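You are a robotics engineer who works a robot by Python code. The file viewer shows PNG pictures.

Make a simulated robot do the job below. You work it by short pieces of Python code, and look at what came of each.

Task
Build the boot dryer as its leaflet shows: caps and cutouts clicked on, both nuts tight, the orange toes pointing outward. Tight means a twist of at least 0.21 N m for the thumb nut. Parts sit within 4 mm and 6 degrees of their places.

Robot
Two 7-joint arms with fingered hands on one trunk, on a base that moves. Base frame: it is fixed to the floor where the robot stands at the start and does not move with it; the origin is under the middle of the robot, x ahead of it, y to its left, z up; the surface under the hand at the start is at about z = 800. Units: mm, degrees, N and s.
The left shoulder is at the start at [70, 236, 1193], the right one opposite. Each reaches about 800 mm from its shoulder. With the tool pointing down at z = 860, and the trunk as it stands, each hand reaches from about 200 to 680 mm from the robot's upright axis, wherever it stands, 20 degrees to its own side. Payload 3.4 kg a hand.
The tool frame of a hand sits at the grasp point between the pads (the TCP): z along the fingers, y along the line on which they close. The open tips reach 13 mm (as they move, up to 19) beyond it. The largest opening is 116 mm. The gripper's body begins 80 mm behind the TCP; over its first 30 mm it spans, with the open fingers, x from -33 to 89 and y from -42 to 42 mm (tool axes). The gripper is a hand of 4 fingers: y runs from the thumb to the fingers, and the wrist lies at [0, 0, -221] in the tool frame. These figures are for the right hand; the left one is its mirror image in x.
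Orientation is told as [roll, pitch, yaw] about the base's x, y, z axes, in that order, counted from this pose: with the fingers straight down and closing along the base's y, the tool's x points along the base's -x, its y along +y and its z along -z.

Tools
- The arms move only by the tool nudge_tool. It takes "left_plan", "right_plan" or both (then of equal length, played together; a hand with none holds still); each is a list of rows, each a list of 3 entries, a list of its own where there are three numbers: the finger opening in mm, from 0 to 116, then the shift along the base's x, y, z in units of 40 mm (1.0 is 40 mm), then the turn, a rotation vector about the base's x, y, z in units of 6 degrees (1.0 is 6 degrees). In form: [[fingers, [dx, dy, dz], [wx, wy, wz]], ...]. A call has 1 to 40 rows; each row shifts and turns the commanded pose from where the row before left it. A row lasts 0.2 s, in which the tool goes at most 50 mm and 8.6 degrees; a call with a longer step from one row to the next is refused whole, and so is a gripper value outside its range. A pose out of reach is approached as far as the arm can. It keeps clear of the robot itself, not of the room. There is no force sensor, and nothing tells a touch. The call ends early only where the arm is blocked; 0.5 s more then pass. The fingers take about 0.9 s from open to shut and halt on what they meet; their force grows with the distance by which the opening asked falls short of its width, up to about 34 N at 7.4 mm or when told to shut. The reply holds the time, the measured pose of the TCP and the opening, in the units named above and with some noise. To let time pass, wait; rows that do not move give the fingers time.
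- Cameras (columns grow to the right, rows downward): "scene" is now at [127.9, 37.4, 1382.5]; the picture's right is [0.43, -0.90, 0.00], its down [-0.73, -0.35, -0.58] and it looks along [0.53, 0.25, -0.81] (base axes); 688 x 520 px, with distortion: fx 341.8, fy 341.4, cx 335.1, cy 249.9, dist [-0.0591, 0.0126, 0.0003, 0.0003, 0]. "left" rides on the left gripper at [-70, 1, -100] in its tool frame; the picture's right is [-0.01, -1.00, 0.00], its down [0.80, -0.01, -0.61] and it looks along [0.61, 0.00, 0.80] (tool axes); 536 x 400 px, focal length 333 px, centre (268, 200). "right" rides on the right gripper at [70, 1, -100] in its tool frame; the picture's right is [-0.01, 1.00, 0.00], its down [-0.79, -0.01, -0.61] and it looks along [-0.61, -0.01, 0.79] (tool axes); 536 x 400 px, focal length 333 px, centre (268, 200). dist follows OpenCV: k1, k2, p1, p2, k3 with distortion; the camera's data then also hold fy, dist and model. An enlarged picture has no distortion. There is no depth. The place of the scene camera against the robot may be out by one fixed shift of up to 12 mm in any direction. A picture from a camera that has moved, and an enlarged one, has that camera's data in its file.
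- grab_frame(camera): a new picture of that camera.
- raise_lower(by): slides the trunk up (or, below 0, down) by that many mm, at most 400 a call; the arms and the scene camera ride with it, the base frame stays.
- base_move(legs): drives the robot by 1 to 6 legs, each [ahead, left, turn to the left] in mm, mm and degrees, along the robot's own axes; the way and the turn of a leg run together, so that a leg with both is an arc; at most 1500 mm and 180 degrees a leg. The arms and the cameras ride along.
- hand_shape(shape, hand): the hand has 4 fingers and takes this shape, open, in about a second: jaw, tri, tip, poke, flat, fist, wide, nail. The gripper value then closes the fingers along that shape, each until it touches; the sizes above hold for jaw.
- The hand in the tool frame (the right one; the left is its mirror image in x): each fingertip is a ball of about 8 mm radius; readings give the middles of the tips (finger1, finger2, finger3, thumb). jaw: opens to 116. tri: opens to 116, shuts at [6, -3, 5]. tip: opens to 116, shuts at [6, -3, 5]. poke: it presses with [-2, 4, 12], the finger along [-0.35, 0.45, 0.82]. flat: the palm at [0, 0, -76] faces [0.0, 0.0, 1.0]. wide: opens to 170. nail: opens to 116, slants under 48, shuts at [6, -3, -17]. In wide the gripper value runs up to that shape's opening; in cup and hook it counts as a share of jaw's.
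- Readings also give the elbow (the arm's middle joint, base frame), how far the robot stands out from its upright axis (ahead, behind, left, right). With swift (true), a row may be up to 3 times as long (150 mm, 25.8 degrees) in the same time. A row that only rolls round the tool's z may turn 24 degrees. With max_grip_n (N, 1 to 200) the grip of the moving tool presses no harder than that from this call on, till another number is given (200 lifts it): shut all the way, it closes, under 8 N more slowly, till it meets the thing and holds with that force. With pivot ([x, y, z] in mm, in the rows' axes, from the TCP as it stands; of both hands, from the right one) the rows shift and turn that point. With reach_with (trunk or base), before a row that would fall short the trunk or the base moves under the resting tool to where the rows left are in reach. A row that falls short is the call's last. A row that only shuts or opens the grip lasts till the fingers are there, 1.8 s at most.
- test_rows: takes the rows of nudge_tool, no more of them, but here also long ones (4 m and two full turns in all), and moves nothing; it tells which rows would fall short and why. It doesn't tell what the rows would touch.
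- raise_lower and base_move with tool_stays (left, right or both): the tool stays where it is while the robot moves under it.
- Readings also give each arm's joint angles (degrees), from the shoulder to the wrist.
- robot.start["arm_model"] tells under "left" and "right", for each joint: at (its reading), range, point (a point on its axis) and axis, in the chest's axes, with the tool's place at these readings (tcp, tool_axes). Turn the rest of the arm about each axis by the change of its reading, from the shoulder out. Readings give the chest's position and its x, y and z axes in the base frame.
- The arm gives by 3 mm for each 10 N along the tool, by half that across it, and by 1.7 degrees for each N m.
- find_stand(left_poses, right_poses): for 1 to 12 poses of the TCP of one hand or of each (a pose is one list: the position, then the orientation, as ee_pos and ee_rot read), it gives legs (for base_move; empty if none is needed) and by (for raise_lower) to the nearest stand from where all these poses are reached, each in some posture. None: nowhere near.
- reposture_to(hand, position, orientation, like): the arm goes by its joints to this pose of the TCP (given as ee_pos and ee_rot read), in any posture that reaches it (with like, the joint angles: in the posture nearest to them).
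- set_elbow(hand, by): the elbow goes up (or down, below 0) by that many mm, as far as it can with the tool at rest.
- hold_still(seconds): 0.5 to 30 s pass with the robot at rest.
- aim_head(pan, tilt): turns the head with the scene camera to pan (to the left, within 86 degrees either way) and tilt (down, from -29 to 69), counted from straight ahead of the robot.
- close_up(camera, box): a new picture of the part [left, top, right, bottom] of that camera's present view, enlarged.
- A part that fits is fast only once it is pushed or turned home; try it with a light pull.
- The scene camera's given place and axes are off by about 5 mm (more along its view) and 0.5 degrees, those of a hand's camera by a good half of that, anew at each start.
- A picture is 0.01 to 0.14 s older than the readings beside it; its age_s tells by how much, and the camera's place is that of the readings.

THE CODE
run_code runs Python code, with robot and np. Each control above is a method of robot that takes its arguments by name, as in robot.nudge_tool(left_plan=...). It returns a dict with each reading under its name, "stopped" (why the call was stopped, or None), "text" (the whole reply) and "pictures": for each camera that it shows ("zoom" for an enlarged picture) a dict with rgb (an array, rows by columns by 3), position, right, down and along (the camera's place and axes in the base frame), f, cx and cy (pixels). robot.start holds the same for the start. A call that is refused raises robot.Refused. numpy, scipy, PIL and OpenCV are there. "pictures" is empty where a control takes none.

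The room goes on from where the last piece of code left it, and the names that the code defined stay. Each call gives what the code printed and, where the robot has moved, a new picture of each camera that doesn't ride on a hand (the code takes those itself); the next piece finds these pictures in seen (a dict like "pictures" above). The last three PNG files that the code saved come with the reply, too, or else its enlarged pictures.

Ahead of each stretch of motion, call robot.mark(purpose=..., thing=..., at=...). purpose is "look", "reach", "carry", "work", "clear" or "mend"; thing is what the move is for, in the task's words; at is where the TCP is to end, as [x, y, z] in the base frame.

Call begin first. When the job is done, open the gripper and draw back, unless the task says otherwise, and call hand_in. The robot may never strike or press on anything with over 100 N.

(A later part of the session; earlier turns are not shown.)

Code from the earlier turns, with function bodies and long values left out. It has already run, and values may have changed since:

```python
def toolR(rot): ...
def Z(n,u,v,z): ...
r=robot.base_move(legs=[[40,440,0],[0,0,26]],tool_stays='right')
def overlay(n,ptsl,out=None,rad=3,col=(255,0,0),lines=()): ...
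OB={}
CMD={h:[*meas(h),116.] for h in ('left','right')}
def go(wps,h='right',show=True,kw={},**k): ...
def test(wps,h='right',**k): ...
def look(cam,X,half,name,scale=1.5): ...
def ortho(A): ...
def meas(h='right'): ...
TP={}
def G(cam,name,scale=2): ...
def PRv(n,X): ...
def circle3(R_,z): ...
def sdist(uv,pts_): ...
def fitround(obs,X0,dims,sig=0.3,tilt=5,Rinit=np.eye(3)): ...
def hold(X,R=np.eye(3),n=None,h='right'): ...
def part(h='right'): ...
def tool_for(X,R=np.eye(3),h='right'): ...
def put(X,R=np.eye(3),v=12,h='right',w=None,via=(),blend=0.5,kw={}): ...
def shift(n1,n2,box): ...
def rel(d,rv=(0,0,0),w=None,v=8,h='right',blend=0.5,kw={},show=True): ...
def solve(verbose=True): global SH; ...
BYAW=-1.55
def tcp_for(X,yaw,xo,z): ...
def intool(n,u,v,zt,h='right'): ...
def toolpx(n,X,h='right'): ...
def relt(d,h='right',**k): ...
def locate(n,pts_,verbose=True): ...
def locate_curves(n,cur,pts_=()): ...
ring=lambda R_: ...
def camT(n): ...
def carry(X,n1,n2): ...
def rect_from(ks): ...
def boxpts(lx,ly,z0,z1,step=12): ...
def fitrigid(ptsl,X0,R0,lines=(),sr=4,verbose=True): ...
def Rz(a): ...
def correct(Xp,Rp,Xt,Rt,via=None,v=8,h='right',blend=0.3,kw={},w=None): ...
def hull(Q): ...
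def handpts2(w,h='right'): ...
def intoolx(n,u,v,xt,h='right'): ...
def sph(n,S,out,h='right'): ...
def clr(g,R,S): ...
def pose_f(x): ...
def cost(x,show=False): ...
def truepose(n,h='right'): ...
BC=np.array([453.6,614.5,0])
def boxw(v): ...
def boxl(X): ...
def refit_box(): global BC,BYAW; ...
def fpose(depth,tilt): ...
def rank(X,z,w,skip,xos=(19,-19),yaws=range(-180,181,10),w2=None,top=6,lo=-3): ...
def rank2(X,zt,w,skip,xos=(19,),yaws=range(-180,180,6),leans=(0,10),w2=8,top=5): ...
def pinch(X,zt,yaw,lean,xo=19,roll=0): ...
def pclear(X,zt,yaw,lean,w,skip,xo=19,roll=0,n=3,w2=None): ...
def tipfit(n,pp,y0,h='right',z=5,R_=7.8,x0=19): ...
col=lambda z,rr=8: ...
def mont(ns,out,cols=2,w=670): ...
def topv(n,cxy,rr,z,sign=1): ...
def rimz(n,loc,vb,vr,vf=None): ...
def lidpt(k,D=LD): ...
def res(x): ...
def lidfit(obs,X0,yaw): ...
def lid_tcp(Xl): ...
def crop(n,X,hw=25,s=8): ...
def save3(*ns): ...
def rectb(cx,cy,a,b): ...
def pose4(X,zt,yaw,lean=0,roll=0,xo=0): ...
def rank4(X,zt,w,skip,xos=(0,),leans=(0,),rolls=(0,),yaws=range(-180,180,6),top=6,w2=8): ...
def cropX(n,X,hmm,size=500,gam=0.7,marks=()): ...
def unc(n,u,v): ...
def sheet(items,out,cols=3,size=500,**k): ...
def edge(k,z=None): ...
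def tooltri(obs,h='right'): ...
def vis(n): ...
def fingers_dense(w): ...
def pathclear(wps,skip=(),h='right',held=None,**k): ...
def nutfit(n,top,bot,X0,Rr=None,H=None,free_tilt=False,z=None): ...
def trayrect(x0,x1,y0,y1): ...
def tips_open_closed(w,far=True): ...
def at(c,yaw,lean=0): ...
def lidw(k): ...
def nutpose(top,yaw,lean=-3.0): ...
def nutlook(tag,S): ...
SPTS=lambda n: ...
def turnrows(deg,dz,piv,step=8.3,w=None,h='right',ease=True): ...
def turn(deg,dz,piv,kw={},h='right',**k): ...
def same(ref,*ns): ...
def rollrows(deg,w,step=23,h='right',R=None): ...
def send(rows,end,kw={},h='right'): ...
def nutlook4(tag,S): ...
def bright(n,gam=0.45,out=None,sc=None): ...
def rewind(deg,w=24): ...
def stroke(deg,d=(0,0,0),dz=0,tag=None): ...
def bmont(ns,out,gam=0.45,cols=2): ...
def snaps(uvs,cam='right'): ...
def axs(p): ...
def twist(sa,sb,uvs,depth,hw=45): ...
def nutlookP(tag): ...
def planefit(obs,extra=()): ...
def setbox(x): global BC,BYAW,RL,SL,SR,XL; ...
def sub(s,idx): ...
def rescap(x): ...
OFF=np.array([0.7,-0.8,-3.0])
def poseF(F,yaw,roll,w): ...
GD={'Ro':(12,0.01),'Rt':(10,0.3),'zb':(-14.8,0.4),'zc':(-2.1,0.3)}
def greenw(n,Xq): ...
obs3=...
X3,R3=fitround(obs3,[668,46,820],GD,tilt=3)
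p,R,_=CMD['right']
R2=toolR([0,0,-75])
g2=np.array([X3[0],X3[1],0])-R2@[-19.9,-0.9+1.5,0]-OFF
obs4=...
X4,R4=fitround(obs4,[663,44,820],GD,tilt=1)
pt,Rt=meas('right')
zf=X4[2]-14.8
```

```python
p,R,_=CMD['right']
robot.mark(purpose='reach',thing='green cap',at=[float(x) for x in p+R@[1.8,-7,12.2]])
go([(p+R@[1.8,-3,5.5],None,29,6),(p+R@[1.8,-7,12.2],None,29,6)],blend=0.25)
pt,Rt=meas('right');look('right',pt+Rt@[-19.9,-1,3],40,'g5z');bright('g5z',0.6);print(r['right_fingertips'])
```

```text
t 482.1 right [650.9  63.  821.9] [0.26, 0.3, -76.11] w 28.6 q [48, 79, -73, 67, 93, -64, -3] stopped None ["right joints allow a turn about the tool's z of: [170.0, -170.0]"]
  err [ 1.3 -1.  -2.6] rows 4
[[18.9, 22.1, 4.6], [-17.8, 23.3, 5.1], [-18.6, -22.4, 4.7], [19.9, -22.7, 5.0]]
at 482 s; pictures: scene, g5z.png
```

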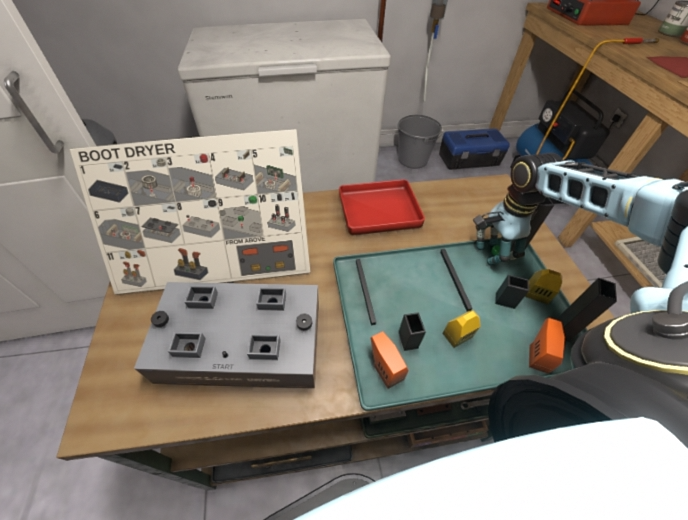

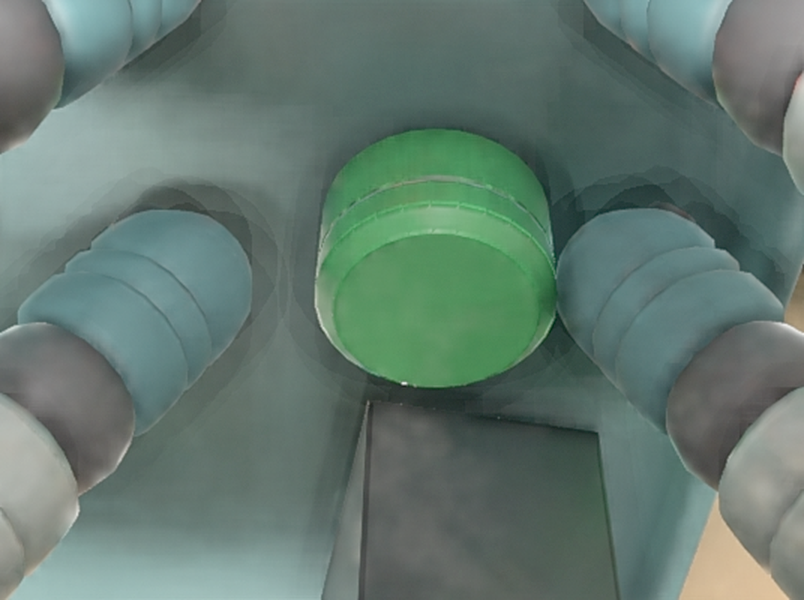

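```python
obs5=[('g5z','Rt',0,[(436,233),(393,241),(355,265),(334,305),(347,347),(400,382),(470,381),(520,347),(539,305),(521,266),(480,241)]),
     ('g5z','Ro','zc',[(436,203),(392,210),(347,236),(321,272),(482,211),(528,240),(556,290),(315,300)]),
     ('g5z','Ro','zb',[(436,128),(393,135),(352,158),(327,195),(485,138),(522,163)])]
X5,R5=fitround(obs5,[658,44,820],GD,tilt=3)
pt,Rt=meas('right');print('tool',Rt.T@(X5-pt))
print(tipfit('g5z',[(160,210),(210,219),(243,252),(251,295),(235,335)],-23,x0=-19),tipfit('g5z',[(640,209),(595,221),(565,252),(557,290),(570,330)],22,x0=-19))
```

```text
pos [658.1, 43.77, 820.06] tilt [-0.19, 0.47] {'Ro': 12.0, 'Rt': 10.07, 'zb': -14.92, 'zc': -2.0} sd [0.14, 0.55, 0.66, 0.81, 0.56] rms 0.63
tool [-20.4   2.3   1.8]
(array([-19.7, -24.1]), array([ 0.1, -0. , -0. ,  0. ,  0.1])) (array([-19.9,  22.4]), array([ 0.1, -0.1,  0. ,  0. ,  0. ]))
at 482 s; pictures: none, as the robot has not moved
```

```python
p,R,_=CMD['right'];d=R@[-0.6,1.5,1.9]
send([[27.,[float(x) for x in d/40],[0,0,0]],[25.,[0,0,0],[0,0,0]]]+[[0.,[0,0,0],[0,0,0]]]*3,[p+d,R,0],kw={'max_grip_n':14})
pt,Rt=meas('right');look('right',pt+Rt@[-19.9,-1,3],40,'g6z');bright('g6z',0.6)
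```

```text
t 484.2 right [651.   62.4 819. ] [0.26, 0.36, -76.12] w 4.7 q [48, 79, -73, 66, 94, -64, -4] stopped None ["right joints allow a turn about the tool's z of: [170.0, -160.0]"]
  err [-0.3 -1.4 -3.6] yaw err -1.12 [[19.1, 7.8, 5.4], [-18.8, 20.6, 5.3], [-19.1, -20.2, 3.2], [19.5, -4.8, 5.1]] ["right joints allow a turn about the tool's z of: [170.0, -160.0]"]
at 484 s; pictures: scene, g6z.png
```

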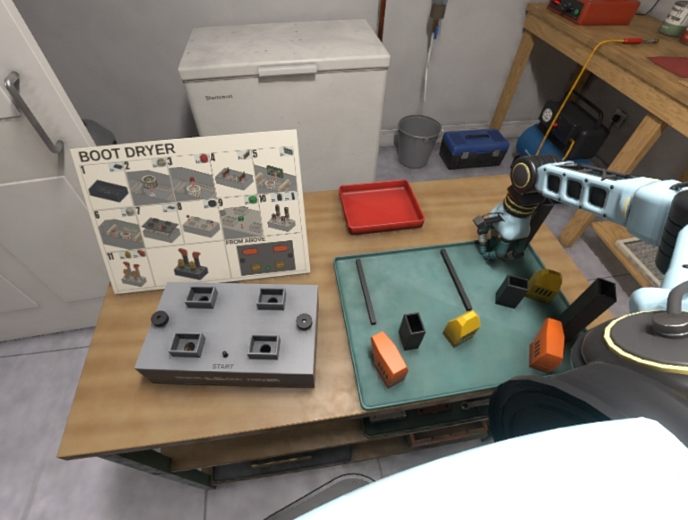

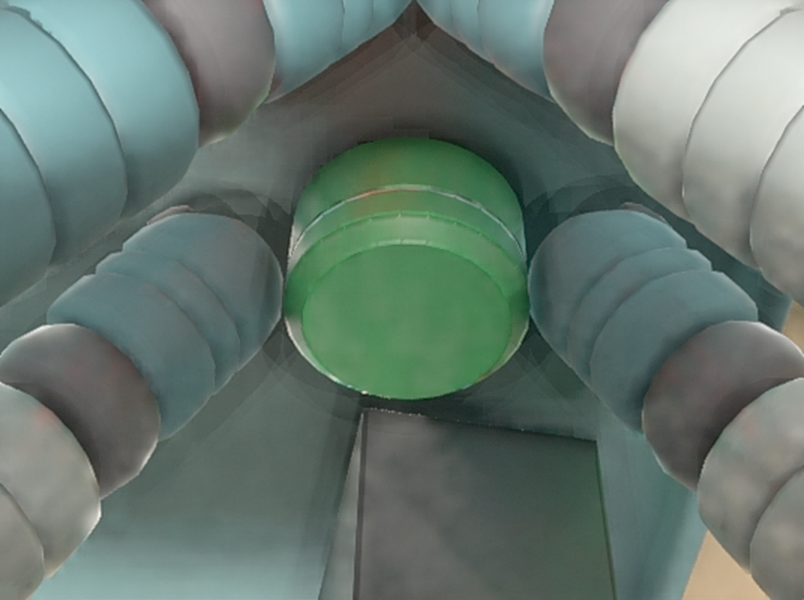

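```python
obs6=[('g6z','Rt',0,[(405,244),(362,252),(323,277),(302,318),(315,360),(370,394),(440,393),(490,359),(510,317),(492,278),(450,252)]),
     ('g6z','Ro','zc',[(405,214),(360,221),(315,248),(290,284),(452,222),(499,252),(527,300),(284,312)]),
     ('g6z','Ro','zb',[(408,138),(365,145),(323,168),(297,205),(457,148),(495,174)])]
X6,R6=fitround(obs6,[656,44,820],GD,tilt=3)
pt,Rt=meas('right');capT=Rt.T@(X6-pt);print('tool',capT)
for k in ['t1','t2','sh1','sh2','y1','y1t','y2','y2t','o1','o2','rimB','rimR','rimF','battR']:
    if k!='t2': OB[k]=(OB[k][0]+[-17,3],)+tuple(OB[k][1:])
OB['t2']=(np.array([[659,-24.5],[686.5,-23],[684.6,16.8],[656.4,15.3]]),806,955)
del OB['green']
XS=boxw([-58,0,0])+[1.2,0.8,0];print(XS)
rank4(XS,886,31,skip=('pinS',),xos=(-19.9,),yaws=range(-60,20,6),top=14,w2=22)
R=toolR([0,0,-24]);gS=np.array([XS[0],XS[1],887+14+14.8])-R@capT-OFF
p0=CMD['right'][0];held=np.array([[capT[0],capT[1],capT[2]+7,14]])
wp=[(p0+[-1,3,25],None,None,10),(p0+[-12,45,100],None,None,30),(np.array([520,330,945]),toolR([0,0,-48]),None,45),(gS+[15,-50,25],R,None,45),(gS,R,None,15)]
print(gS,pathclear(wp,held=held));test(wp)
```

```text
pos [655.31, 42.31, 818.6] tilt [-0.22, 0.9] {'Ro': 12.0, 'Rt': 10.13, 'zb': -14.87, 'zc': -2.04} sd [0.13, 0.56, 0.66, 0.79, 0.56] rms 0.76
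tool [-20.6  -0.6   0.2]
[396.7 612.8   0. ]
   (2.0, -19.9, 18, 0, 0, [(2.0, 'boxlid'), (4.0, 'sFR'), (4.3, 'sFL')])
   (2.0, -19.9, 12, 0, 0, [(2.0, 'boxlid'), (2.3, 'sFL'), (3.2, 'sFR')])
   (2.0, -19.9, -24, 0, 0, [(2.0, 'boxlid'), (2.6, 'sFL'), (5.9, 'sFR')])
   (2.0, -19.9, -30, 0, 0, [(2.0, 'boxlid'), (3.7, 'sFL'), (8.4, 'sFR')])
   (1.8, -19.9, -18, 0, 0, [(1.8, 'sFL'), (2.0, 'boxlid'), (3.9, 'sFR')])
   (1.4, -19.9, 6, 0, 0, [(1.4, 'sFL'), (2.0, 'boxlid'), (2.7, 'sFR')])
   (1.2, -19.9, -12, 0, 0, [(1.2, 'sFL'), (2.0, 'boxlid'), (2.9, 'sFR')])
   (1.2, -19.9, -36, 0, 0, [(1.2, 'sFL'), (2.0, 'boxlid'), (11.3, 'sFR')])
   (1.0, -19.9, 0, 0, 0, [(1.0, 'sFL'), (2.0, 'boxlid'), (2.5, 'sFR')])
   (1.0, -19.9, -6, 0, 0, [(1.0, 'sFL'), (2.0, 'boxlid'), (2.5, 'sFR')])
   (-3.5, -19.9, -42, 0, 0, [(-3.5, 'sFL'), (2.0, 'boxlid'), (14.3, 'sFR')])
   (-7.7, -19.9, -48, 0, 0, [(-7.7, 'sFL'), (2.0, 'boxlid'), (17.5, 'sFR')])
   (-11.7, -19.9, -54, 0, 0, [(-11.7, 'sFL'), (2.0, 'boxlid'), (20.6, 'sFR')])
   (-14.7, -19.9, -60, 0, 0, [(-14.7, 'sFL'), (2.0, 'boxlid'), (23.7, 'sFR')])
[377.5 622.5 919. ] [(-3.8, 't2', 0), (10.8, 'pinS', 24), (18.3, 'sFR', 20), (20.6, 'rimB', 0)]
25 every row is in reach
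right fingertips at the last pose, as now bent (base frame): [[363.0, 637.0, 910.0], [403.0, 631.0, 910.0], [386.0, 595.0, 910.0], [358.0, 625.0, 910.0]]
at 484 s; pictures: scene
```

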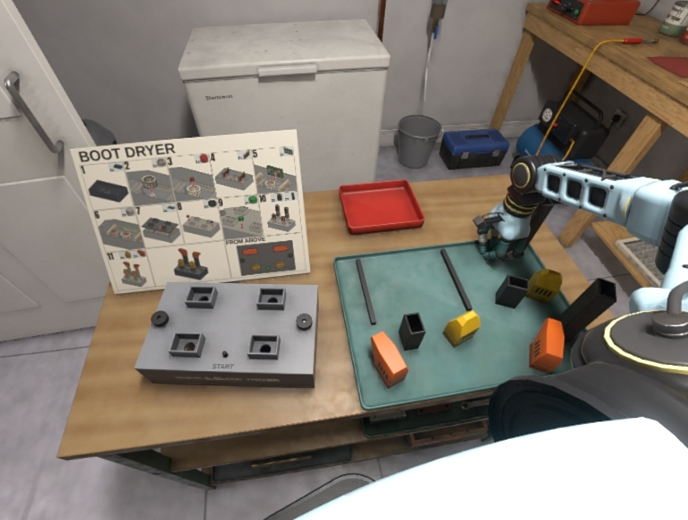

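```python
R=toolR([0,0,-27.5]);gS=np.array([XS[0],XS[1],887+14+14.8])-R@capT-OFF
wp=[(p0+[-1,4,22],None,None,10),(p0+[-12,45,100],None,None,30),(np.array([520,330,945]),toolR([0,0,-50]),None,45),(gS+[15,-50,25],R,None,45),(gS,R,None,15)]
robot.mark(purpose='carry',thing='green cap',at=[float(x) for x in gS-[0,0,24]])
go(wp)
G('right','g7');pt,Rt=meas('right');look('right',pt+Rt@[-19.9,-1,16],40,'g7z');look('scene',[396,612,890],50,'sg7');bright('g7z',0.6);bright('sg7',0.7)
```

```text
t 490.1 right [380.1 622.7 915.4] [0.07, 0.25, -28.62] w 3.8 q [68, 13, -82, 100, 69, -96, 47] stopped None ["right joints allow a turn about the tool's z of: [140.0, -220.0]"]
  err [ 2.  -0.9 -3.6] rows 24
at 490 s; pictures: scene, g7.png, g7z.png, sg7.png
```

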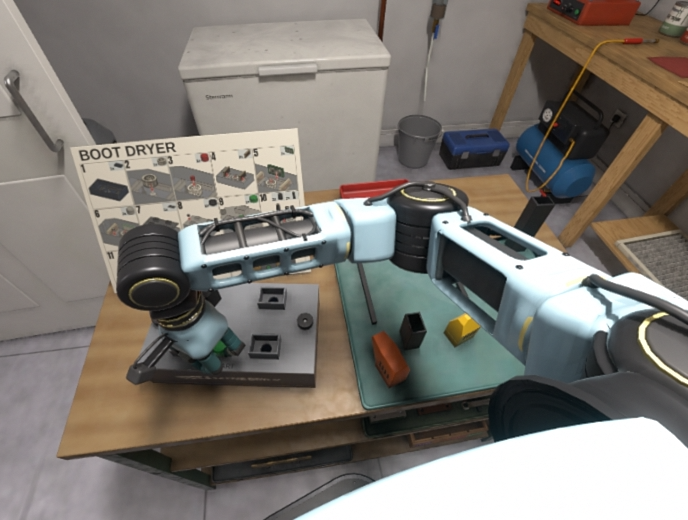

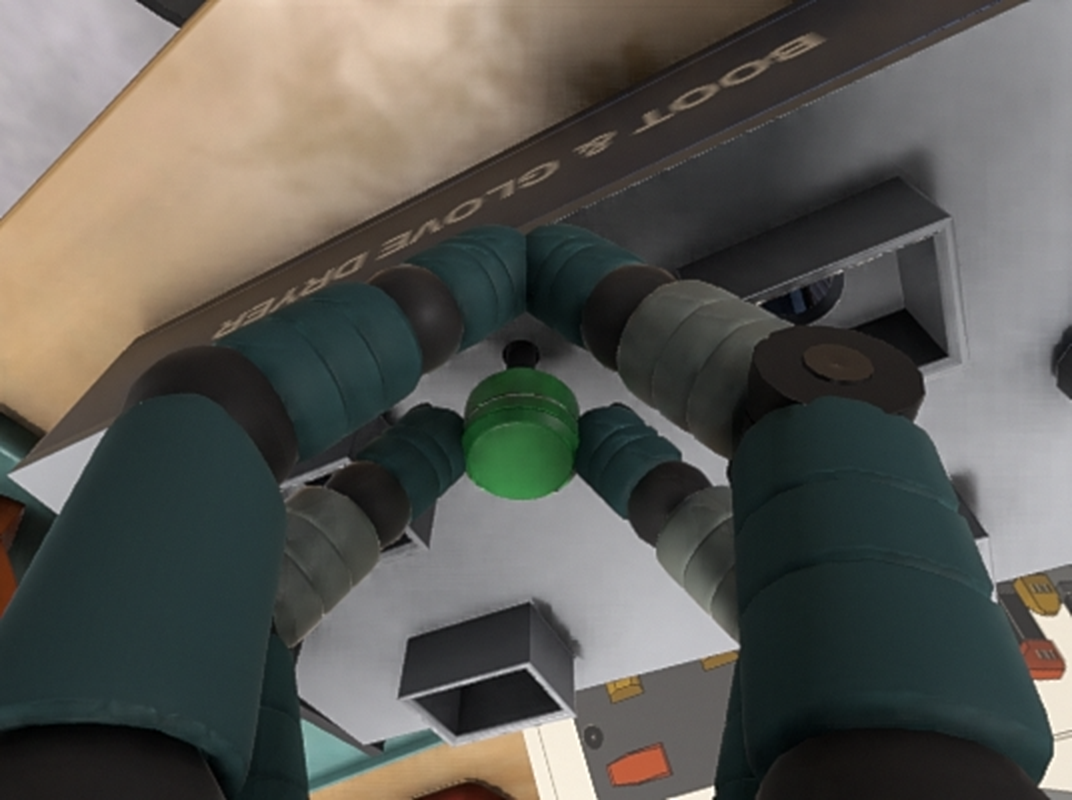

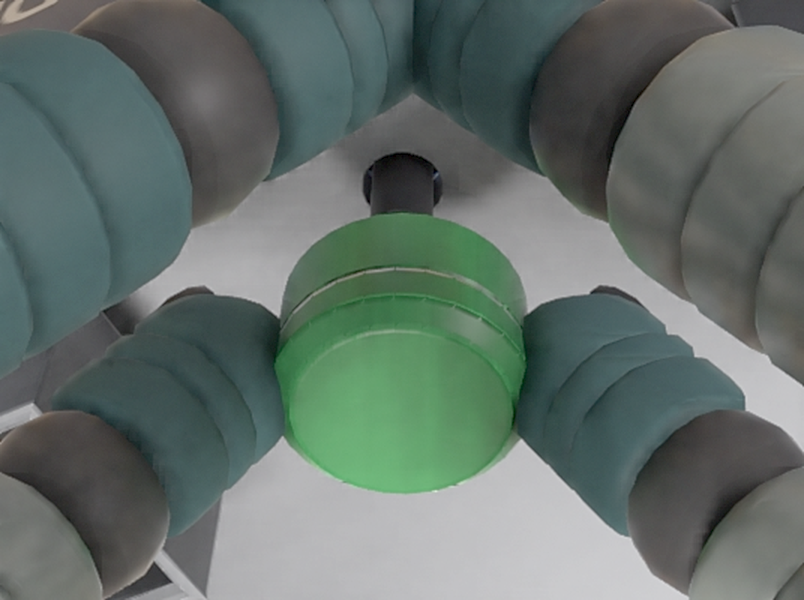

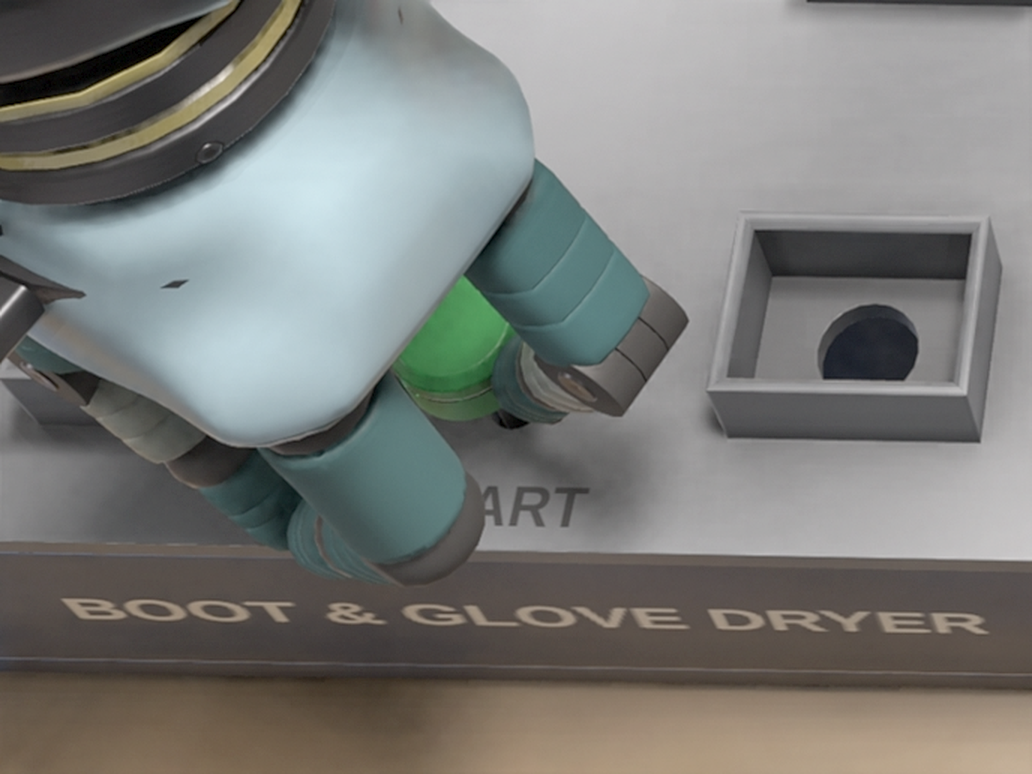

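```python
obs7=[('g7z','Rt',0,[(402,330),(355,338),(312,365),(289,410),(303,455),(362,488),(440,488),(496,453),(514,408),(494,366),(448,338)]),
     ('g7z','Ro','zc',[(402,297),(355,304),(308,331),(281,368),(450,305),(498,336),(524,375)]),
     ('g7z','Ro','zb',[(403,213),(360,220),(315,245),(289,282),(452,222),(495,250)])]
X7,R7=fitround(obs7,[398,612,916],GD,tilt=8)
pt,Rt=meas('right');print('tool',Rt.T@(X7-pt))
pl=[('g7',lidpt('sFL_FL'),(952,216)),('g7',lidpt('sFL_BL'),(968,366)),('g7',lidpt('sFL_FL0'),(898,176)),('g7',lidpt('sBR_FR'),(399,697)),('g7',lidpt('sBR_FL'),(528,663)),('g7',lidpt('sBR_BL'),(576,714)),('g7',lidpt('sBR_BR'),(452,745)),('g7',lidpt('sBR_FL0'),(531,601)),('g7',lidpt('lidFR'),(10,474)),('g7z',lidpt('holeS'),(402,187))]
Xl,Rl=fitrigid(pl,np.array([BC[0],BC[1],875.2]),Rz(BYAW),sr=0.5)
pin=Xl+Rl@[-58,0,12];print('pin top',pin,'hole seen',Z('g7z',402,187,(Xl+Rl@[-58,0,0])[2]),'cap bottom',X7+R7@[0,0,-14.8])
overlay('g7z',[],lines=[circle3(4.5,0)@Rl.T+Xl+Rl@[-58,0,0],circle3(3.5,0)+pin,circle3(12,-14.8)@R7.T+X7,circle3(10,0)@R7.T+X7],out='o1')
```

```text
pos [399.77, 610.94, 913.01] tilt [-0.26, 1.06] {'Ro': 12.0, 'Rt': 10.45, 'zb': -15.83, 'zc': -2.54} sd [0.85, 0.51, 1.09, 0.67, 0.82] rms 0.96
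tool [-22.9  -0.9   2.3]
pos [455.41, 608.87, 877.47] rot vs nominal [0.41, -0.1, 0.0] sd [0.2, 0.13, 0.27, 0.17, 0.18, 0.12] res [-1, 1, 1, 0, 0, 0, -1, 0, 2, -2, 1, 1, 1, 0, -1, 0, -1, 0, 0, -1]
pin top [397.5 611.6 889.4] hole seen [397.5 611.6 877.4] cap bottom [399.5 610.9 898.2]
at 490 s; pictures: o1.png
```

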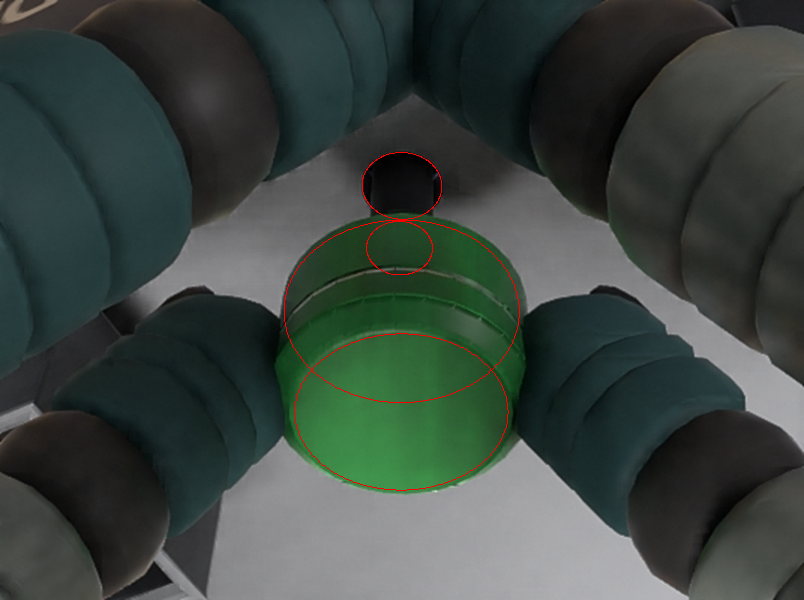

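```python
p6,R6t=TP['g6z']['right'];p7,R7t=TP['g7z']['right']
Xq=p7+R7t@capT;Rq=R7t@R6t.T@R6
overlay('g7z',[],lines=[circle3(12,-14.87)@Rq.T+Xq,circle3(12,-2.04)@Rq.T+Xq,circle3(10.1,0)@Rq.T+Xq],out='o1')
overlay('g6z',[],lines=[circle3(12,-14.87)@R6.T+X6,circle3(12,-2.04)@R6.T+X6,circle3(10.1,0)@R6.T+X6],out='o2')
print(Xq,Xq+Rq@[0,0,-14.8])
```

```text
[397.8 612.4 915.1] [397.7 612.1 900.3]
at 490 s; pictures: o1.png, o2.png
```

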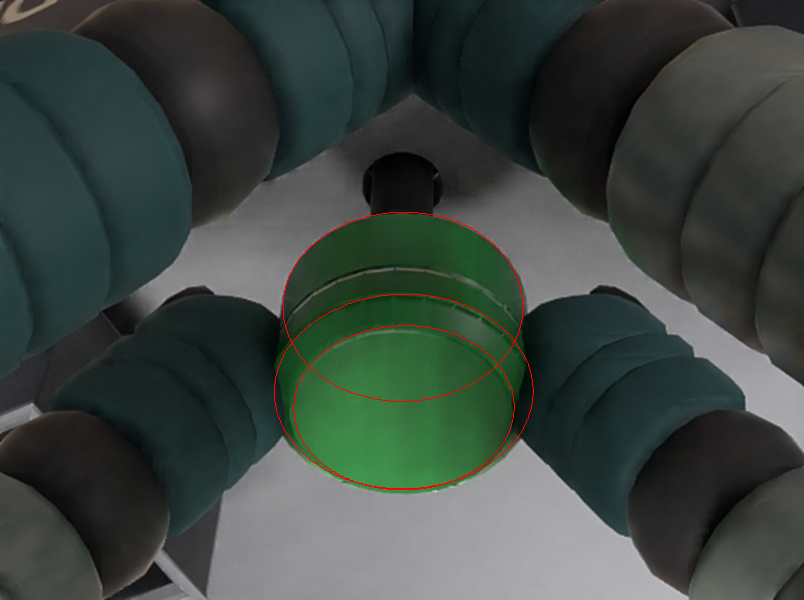

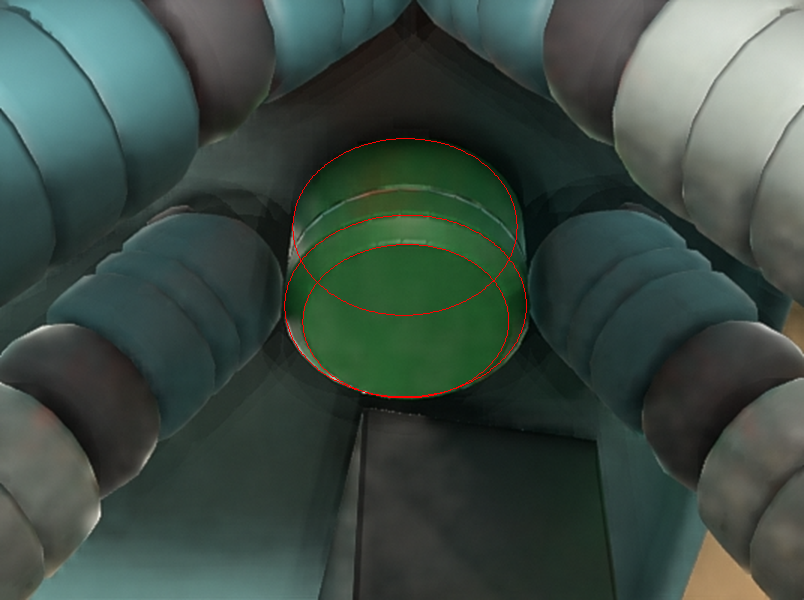

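```python
def capstate(tag):
    pt,Rt=meas('right');look('right',pt+Rt@[-19.9,-1,10],40,tag+'z');G('right',tag);bright(tag+'z',0.6)
rel([-0.2,-0.3,-17],v=5)
capstate('g8')
```

```text
t 491.8 right [378.4 622.4 898.3] [0.08, 0.17, -28.58] w 3.8 q [66, 14, -83, 99, 67, -94, 46] stopped None ["right joints allow a turn about the tool's z of: [140.0, -220.0]"]
  err [ 0.5 -0.9 -3.7] rows 6
at 492 s; pictures: scene, g8.png, g8z.png
```

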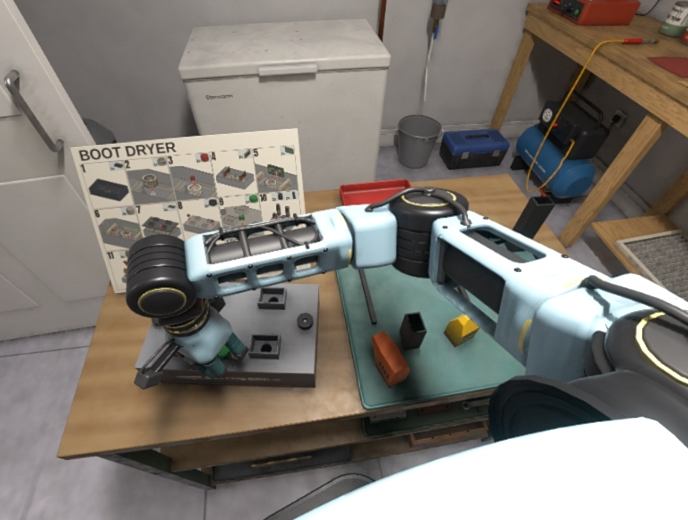

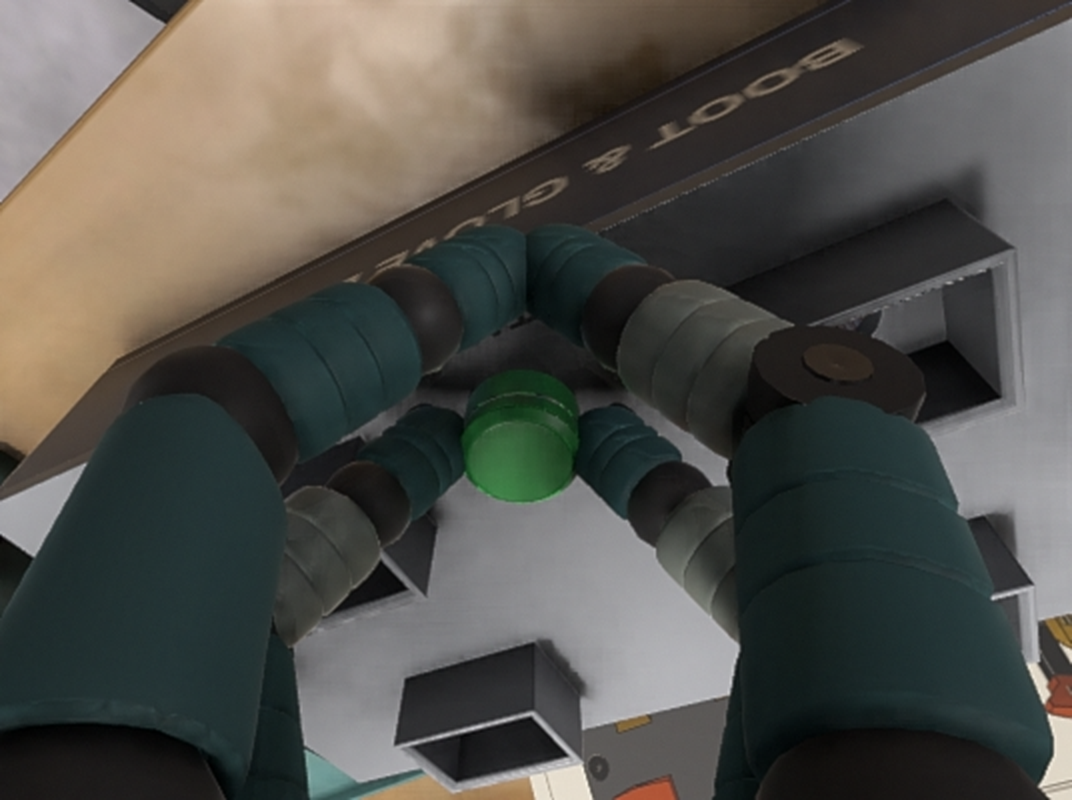

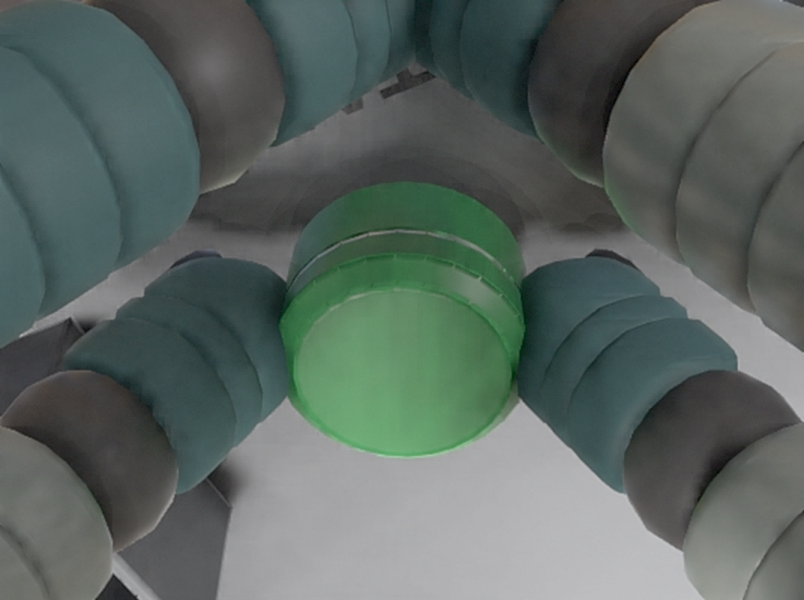

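```python
GD={'Ro':(12,0.01),'Rt':(10.08,0.01),'zb':(-14.85,0.01),'zc':(-2.1,0.01)}
obs8=[('g8z','Rt',0,[(402,290),(355,299),(314,327),(294,372),(309,415),(360,448),(440,451),(494,418),(511,372),(493,329),(450,299)]),
     ('g8z','Ro','zc',[(402,256),(355,263),(310,290),(283,325),(452,264),(500,296),(523,335)]),
     ('g8z','Ro','zb',[(405,181),(360,188),(318,211),(292,250),(455,190),(497,216)])]
X8,R8=fitround(obs8,[396,612,898],GD,tilt=8)
pt,Rt=meas('right');print('tool',Rt.T@(X8-pt))
pl=[('g8',lidpt('sFL_FL'),(1015,247)),('g8',lidpt('sFL_BL'),(1023,412)),('g8',lidpt('sFL_FL0'),(947,198)),('g8',lidpt('sBR_FR'),(394,745)),('g8',lidpt('sBR_FL'),(534,710)),('g8',lidpt('sBR_BL'),(583,761)),('g8',lidpt('sBR_BR'),(449,793)),('g8',lidpt('sBR_FL0'),(535,642)),('g8',lidpt('sFR_BL'),(426,598)),('g8',lidpt('sBL_FL'),(1034,585))]
Xl,Rl=fitrigid(pl,np.array([BC[0],BC[1],875.2]),Rz(BYAW),sr=0.5)
print('cap top in lid',Rl.T@(X8-Xl),'bottom',Rl.T@(X8+R8@[0,0,-14.85]-Xl))
Xq=pt+Rt@capT;Rq=Rt@R6t.T@R6
overlay('g8z',[],lines=[circle3(12,-14.87)@Rq.T+Xq,circle3(12,-2.04)@Rq.T+Xq,circle3(10.1,0)@Rq.T+Xq],out='o1')
```

```text
pos [395.24, 612.23, 899.69] tilt [-0.59, -1.65] {'Ro': 12.0, 'Rt': 10.08, 'zb': -14.85, 'zc': -2.1} sd [0.26, 0.16, 0.37, 0.55, 0.47] rms 0.83
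tool [-19.6  -0.9  -1.5]
pos [453.17, 610.36, 876.34] rot vs nominal [0.27, 0.03, -0.05] sd [0.27, 0.13, 0.23, 0.19, 0.25, 0.17] res [0, 2, 1, -3, 0, 0, -1, 1, 0, 0, 0, 2, 3, -1, -1, 0, 0, -1, 0, 0]
cap top in lid [-58.   -0.9  23.3] bottom [-57.5  -1.1   8.5]
at 492 s; pictures: o1.png
```

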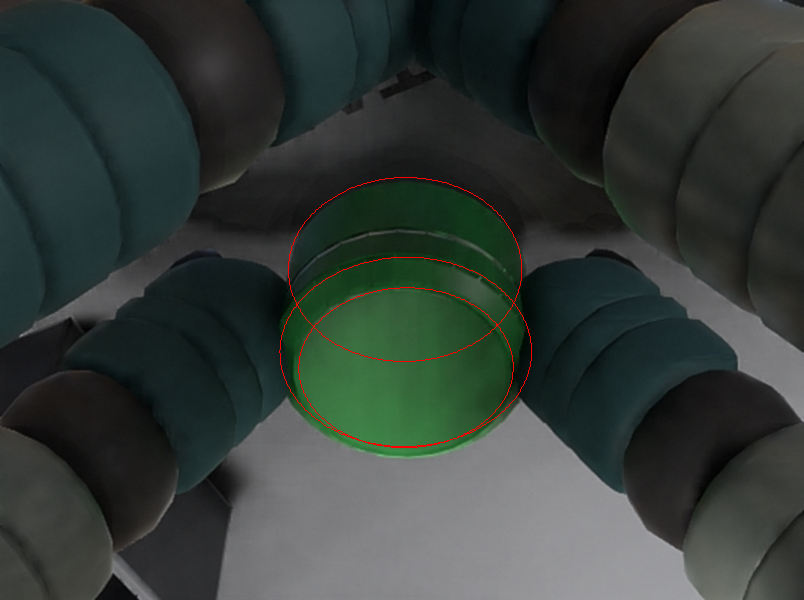

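```python
robot.mark(purpose='work',thing='green cap',at=[378.4,622.6,893])
rel([0,0.6,-8],v=2.5,kw={'max_grip_n':18})
capstate('g9')
```

```text
t 493.0 right [379.8 623.6 892.6] [0.13, 0.1, -28.41] w 4.2 q [66, 13, -84, 98, 66, -93, 46] stopped None ["right joints allow a turn about the tool's z of: [140.0, -220.0]"]
  err [ 1.9 -0.4 -1.4] rows 6
at 493 s; pictures: scene, g9.png, g9z.png
```

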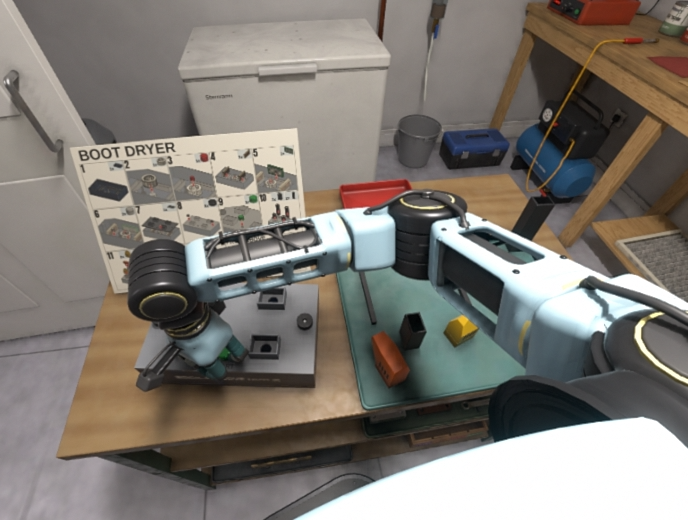

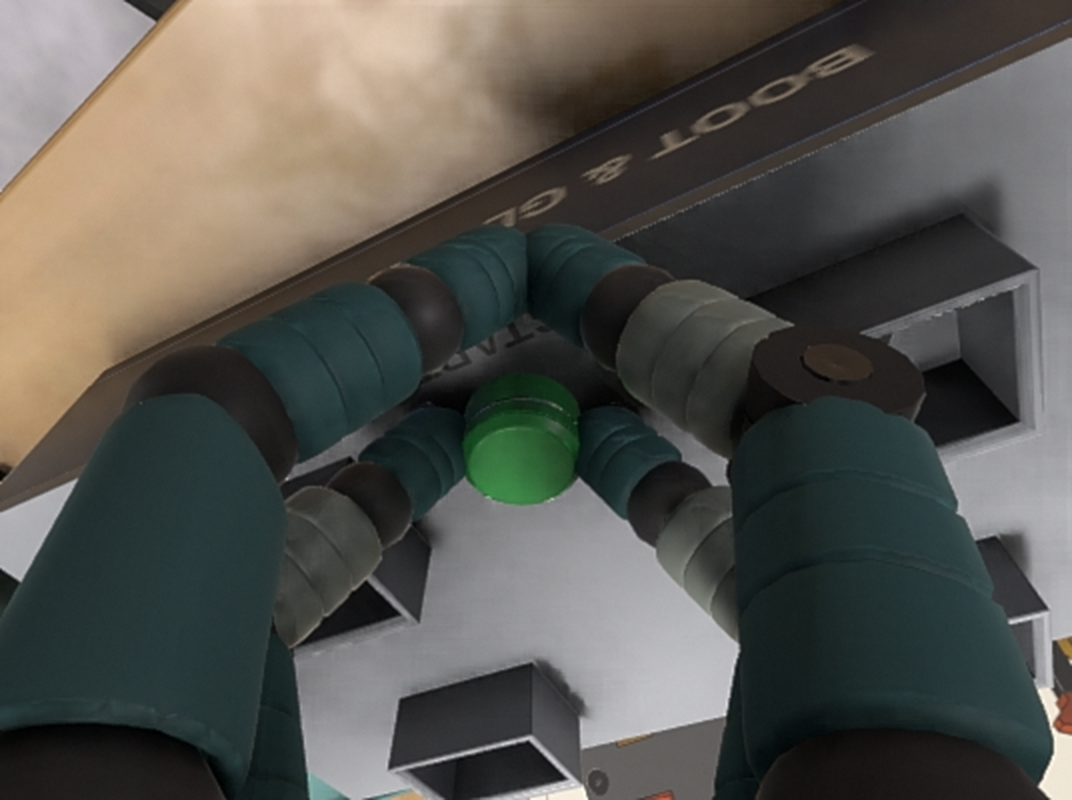

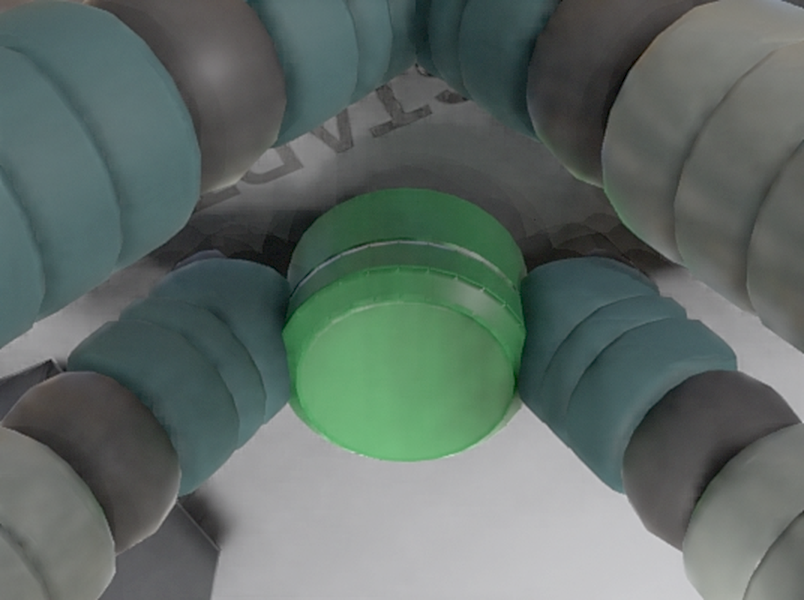

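```python
obs9=[('g9z','Rt',0,[(404,302),(357,310),(316,337),(296,380),(311,422),(362,454),(442,457),(496,425),(514,381),(496,340),(452,311)]),
     ('g9z','Ro','zc',[(404,267),(357,274),(312,300),(285,334),(454,275),(502,307),(524,342)]),
     ('g9z','Ro','zb',[(407,187),(362,194),(320,217),(293,256),(457,196),(499,222)])]
X9,R9=fitround(obs9,[396,612,894],GD,tilt=8)
pt,Rt=meas('right');print('tool',Rt.T@(X9-pt))
pl=[('g9',lidpt('sFL_FL'),(1038,266)),('g9',lidpt('sFL_BL'),(1041,437)),('g9',lidpt('sFL_FL0'),(963,212)),('g9',lidpt('sBR_FR'),(388,768)),('g9',lidpt('sBR_FL'),(531,734)),('g9',lidpt('sBR_BL'),(581,785)),('g9',lidpt('sBR_FL0'),(532,663)),('g9',lidpt('sFR_BL'),(420,623)),('g9',lidpt('sBL_FL'),(1050,610)),('g9z',lidpt('sFR_BL0'),(220,548))]
Xl,Rl=fitrigid(pl,np.array([BC[0],BC[1],875.2]),Rz(BYAW),sr=0.5)
print('cap top in lid',Rl.T@(X9-Xl),'bottom',Rl.T@(X9+R9@[0,0,-14.85]-Xl),'TCP',Rl.T@(pt-Xl))
```

```text
pos [397.25, 613.27, 894.54] tilt [0.45, 0.02] {'Ro': 12.0, 'Rt': 10.08, 'zb': -14.85, 'zc': -2.1} sd [0.26, 0.16, 0.37, 0.53, 0.45] rms 0.9
tool [-20.2  -0.7  -2. ]
pos [454.35, 611.22, 877.37] rot vs nominal [0.33, -0.09, 0.09] sd [0.2, 0.11, 0.17, 0.19, 0.2, 0.16] res [0, 2, 2, -5, 0, 0, -1, 1, 1, 0, 2, 0, 0, -2, 0, -1, 0, 0, -1, 0]
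cap top in lid [-57.1  -0.5  17.2] bottom [-57.1  -0.5   2.4] TCP [-75.    8.9  15.3]
at 493 s; pictures: none, as the robot has not moved
```

```python
rel([0,0,-4],v=2.5)
capstate('g10')
def capfit(n,dv=0,du=0,base=obs9):
    ob=[(n,a,b,[(u+du,v+dv) for u,v in pp]) for _,a,b,pp in base];return ob
bmont(['g9z','g10z'],'cmp',gam=0.6)
```

```text
t 494.0 right [380.1 622.6 889.9] [0.15, -0.08, -28.56] w 4.3 q [65, 13, -84, 98, 66, -93, 46] stopped None ["right joints allow a turn about the tool's z of: [140.0, -220.0]"]
  err [ 2.2 -1.4 -0.1] rows 4
at 494 s; pictures: scene, g10.png, g10z.png, cmp.png
```

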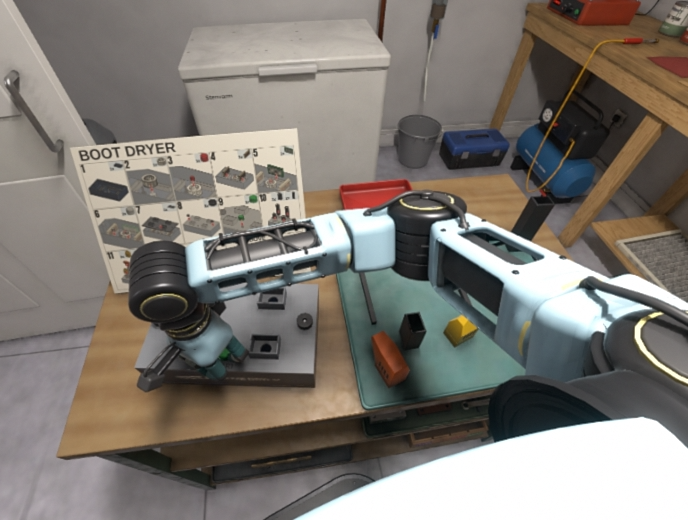

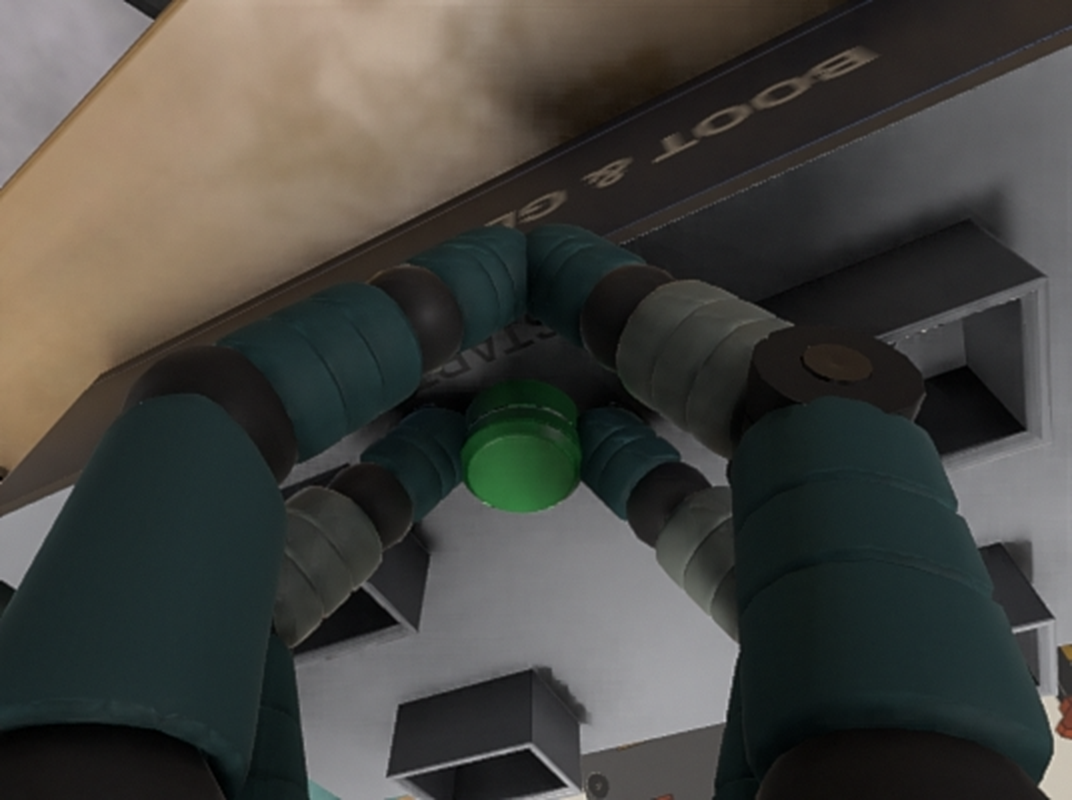

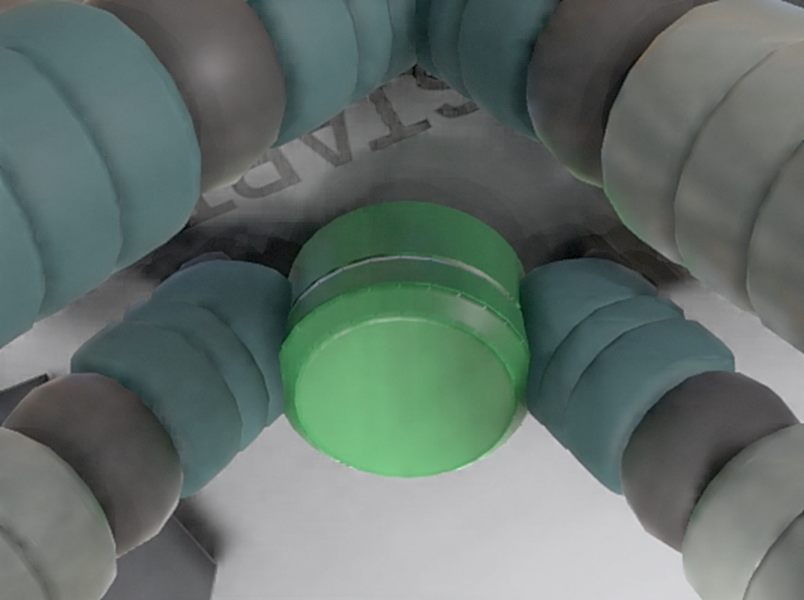

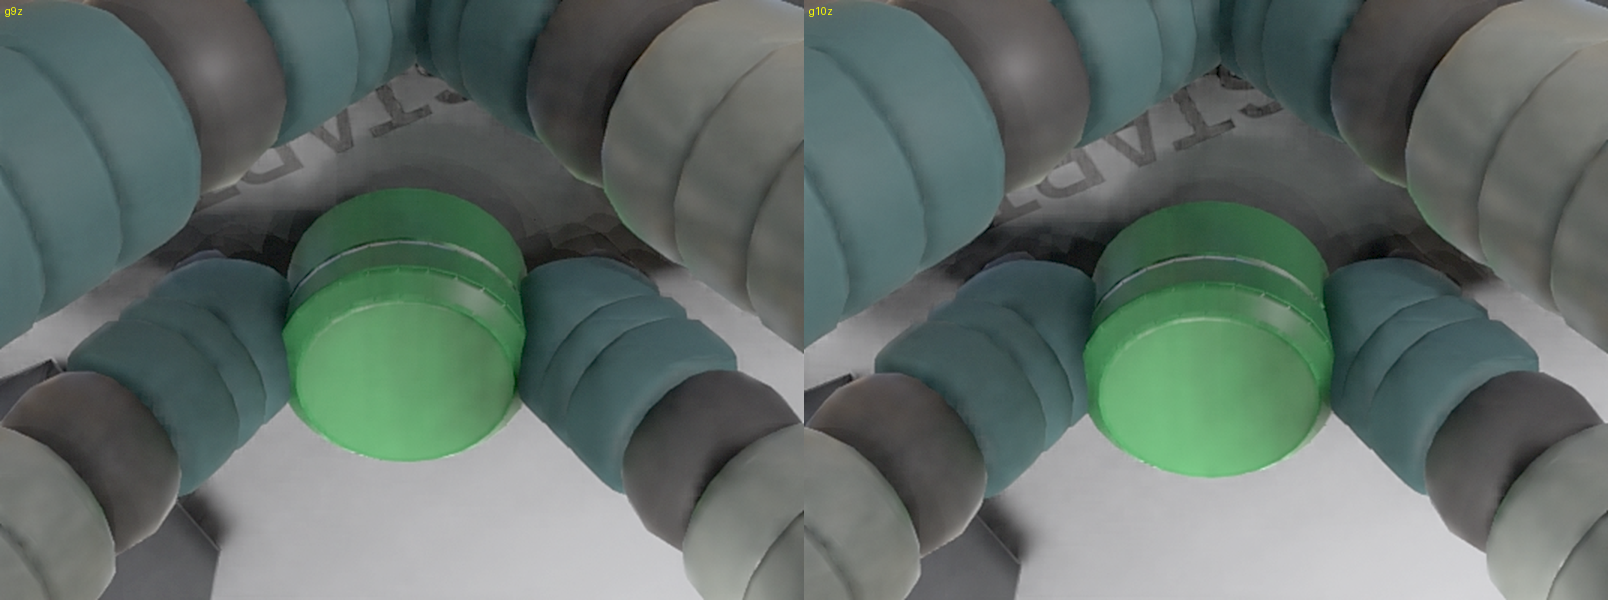

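```python
p,R,_=CMD['right']
send([[0.,[0,0,3.5/40],[0,0,0]],[0.,[0,0,0],[0,0,0]],[0.,[0,0,2/40],[0,0,0]],[0.,[0,0,2/40],[0,0,0]],[0.,[0,0,1/40],[0,0,0]]],[p+[0,0,8.5],R,0],kw={'max_grip_n':3})
capstate('g11');bmont(['g9z','g11z'],'cmp',gam=0.6)
```

```text
t 495.6 right [378.2 622.8 893.5] [0.11, 0.25, -28.62] w 4.4 q [66, 13, -83, 98, 67, -94, 46] stopped None ["right joints allow a turn about the tool's z of: [140.0, -220.0]"]
  err [ 0.3 -1.1 -5. ] yaw err -1.12 [[19.9, 8.1, 5.0], [-19.7, 17.2, 4.2], [-18.8, -17.7, 3.7], [19.2, -3.7, 3.9]] ["right joints allow a turn about the tool's z of: [140.0, -220.0]"]
at 496 s; pictures: scene, g11.png, g11z.png, cmp.png
```

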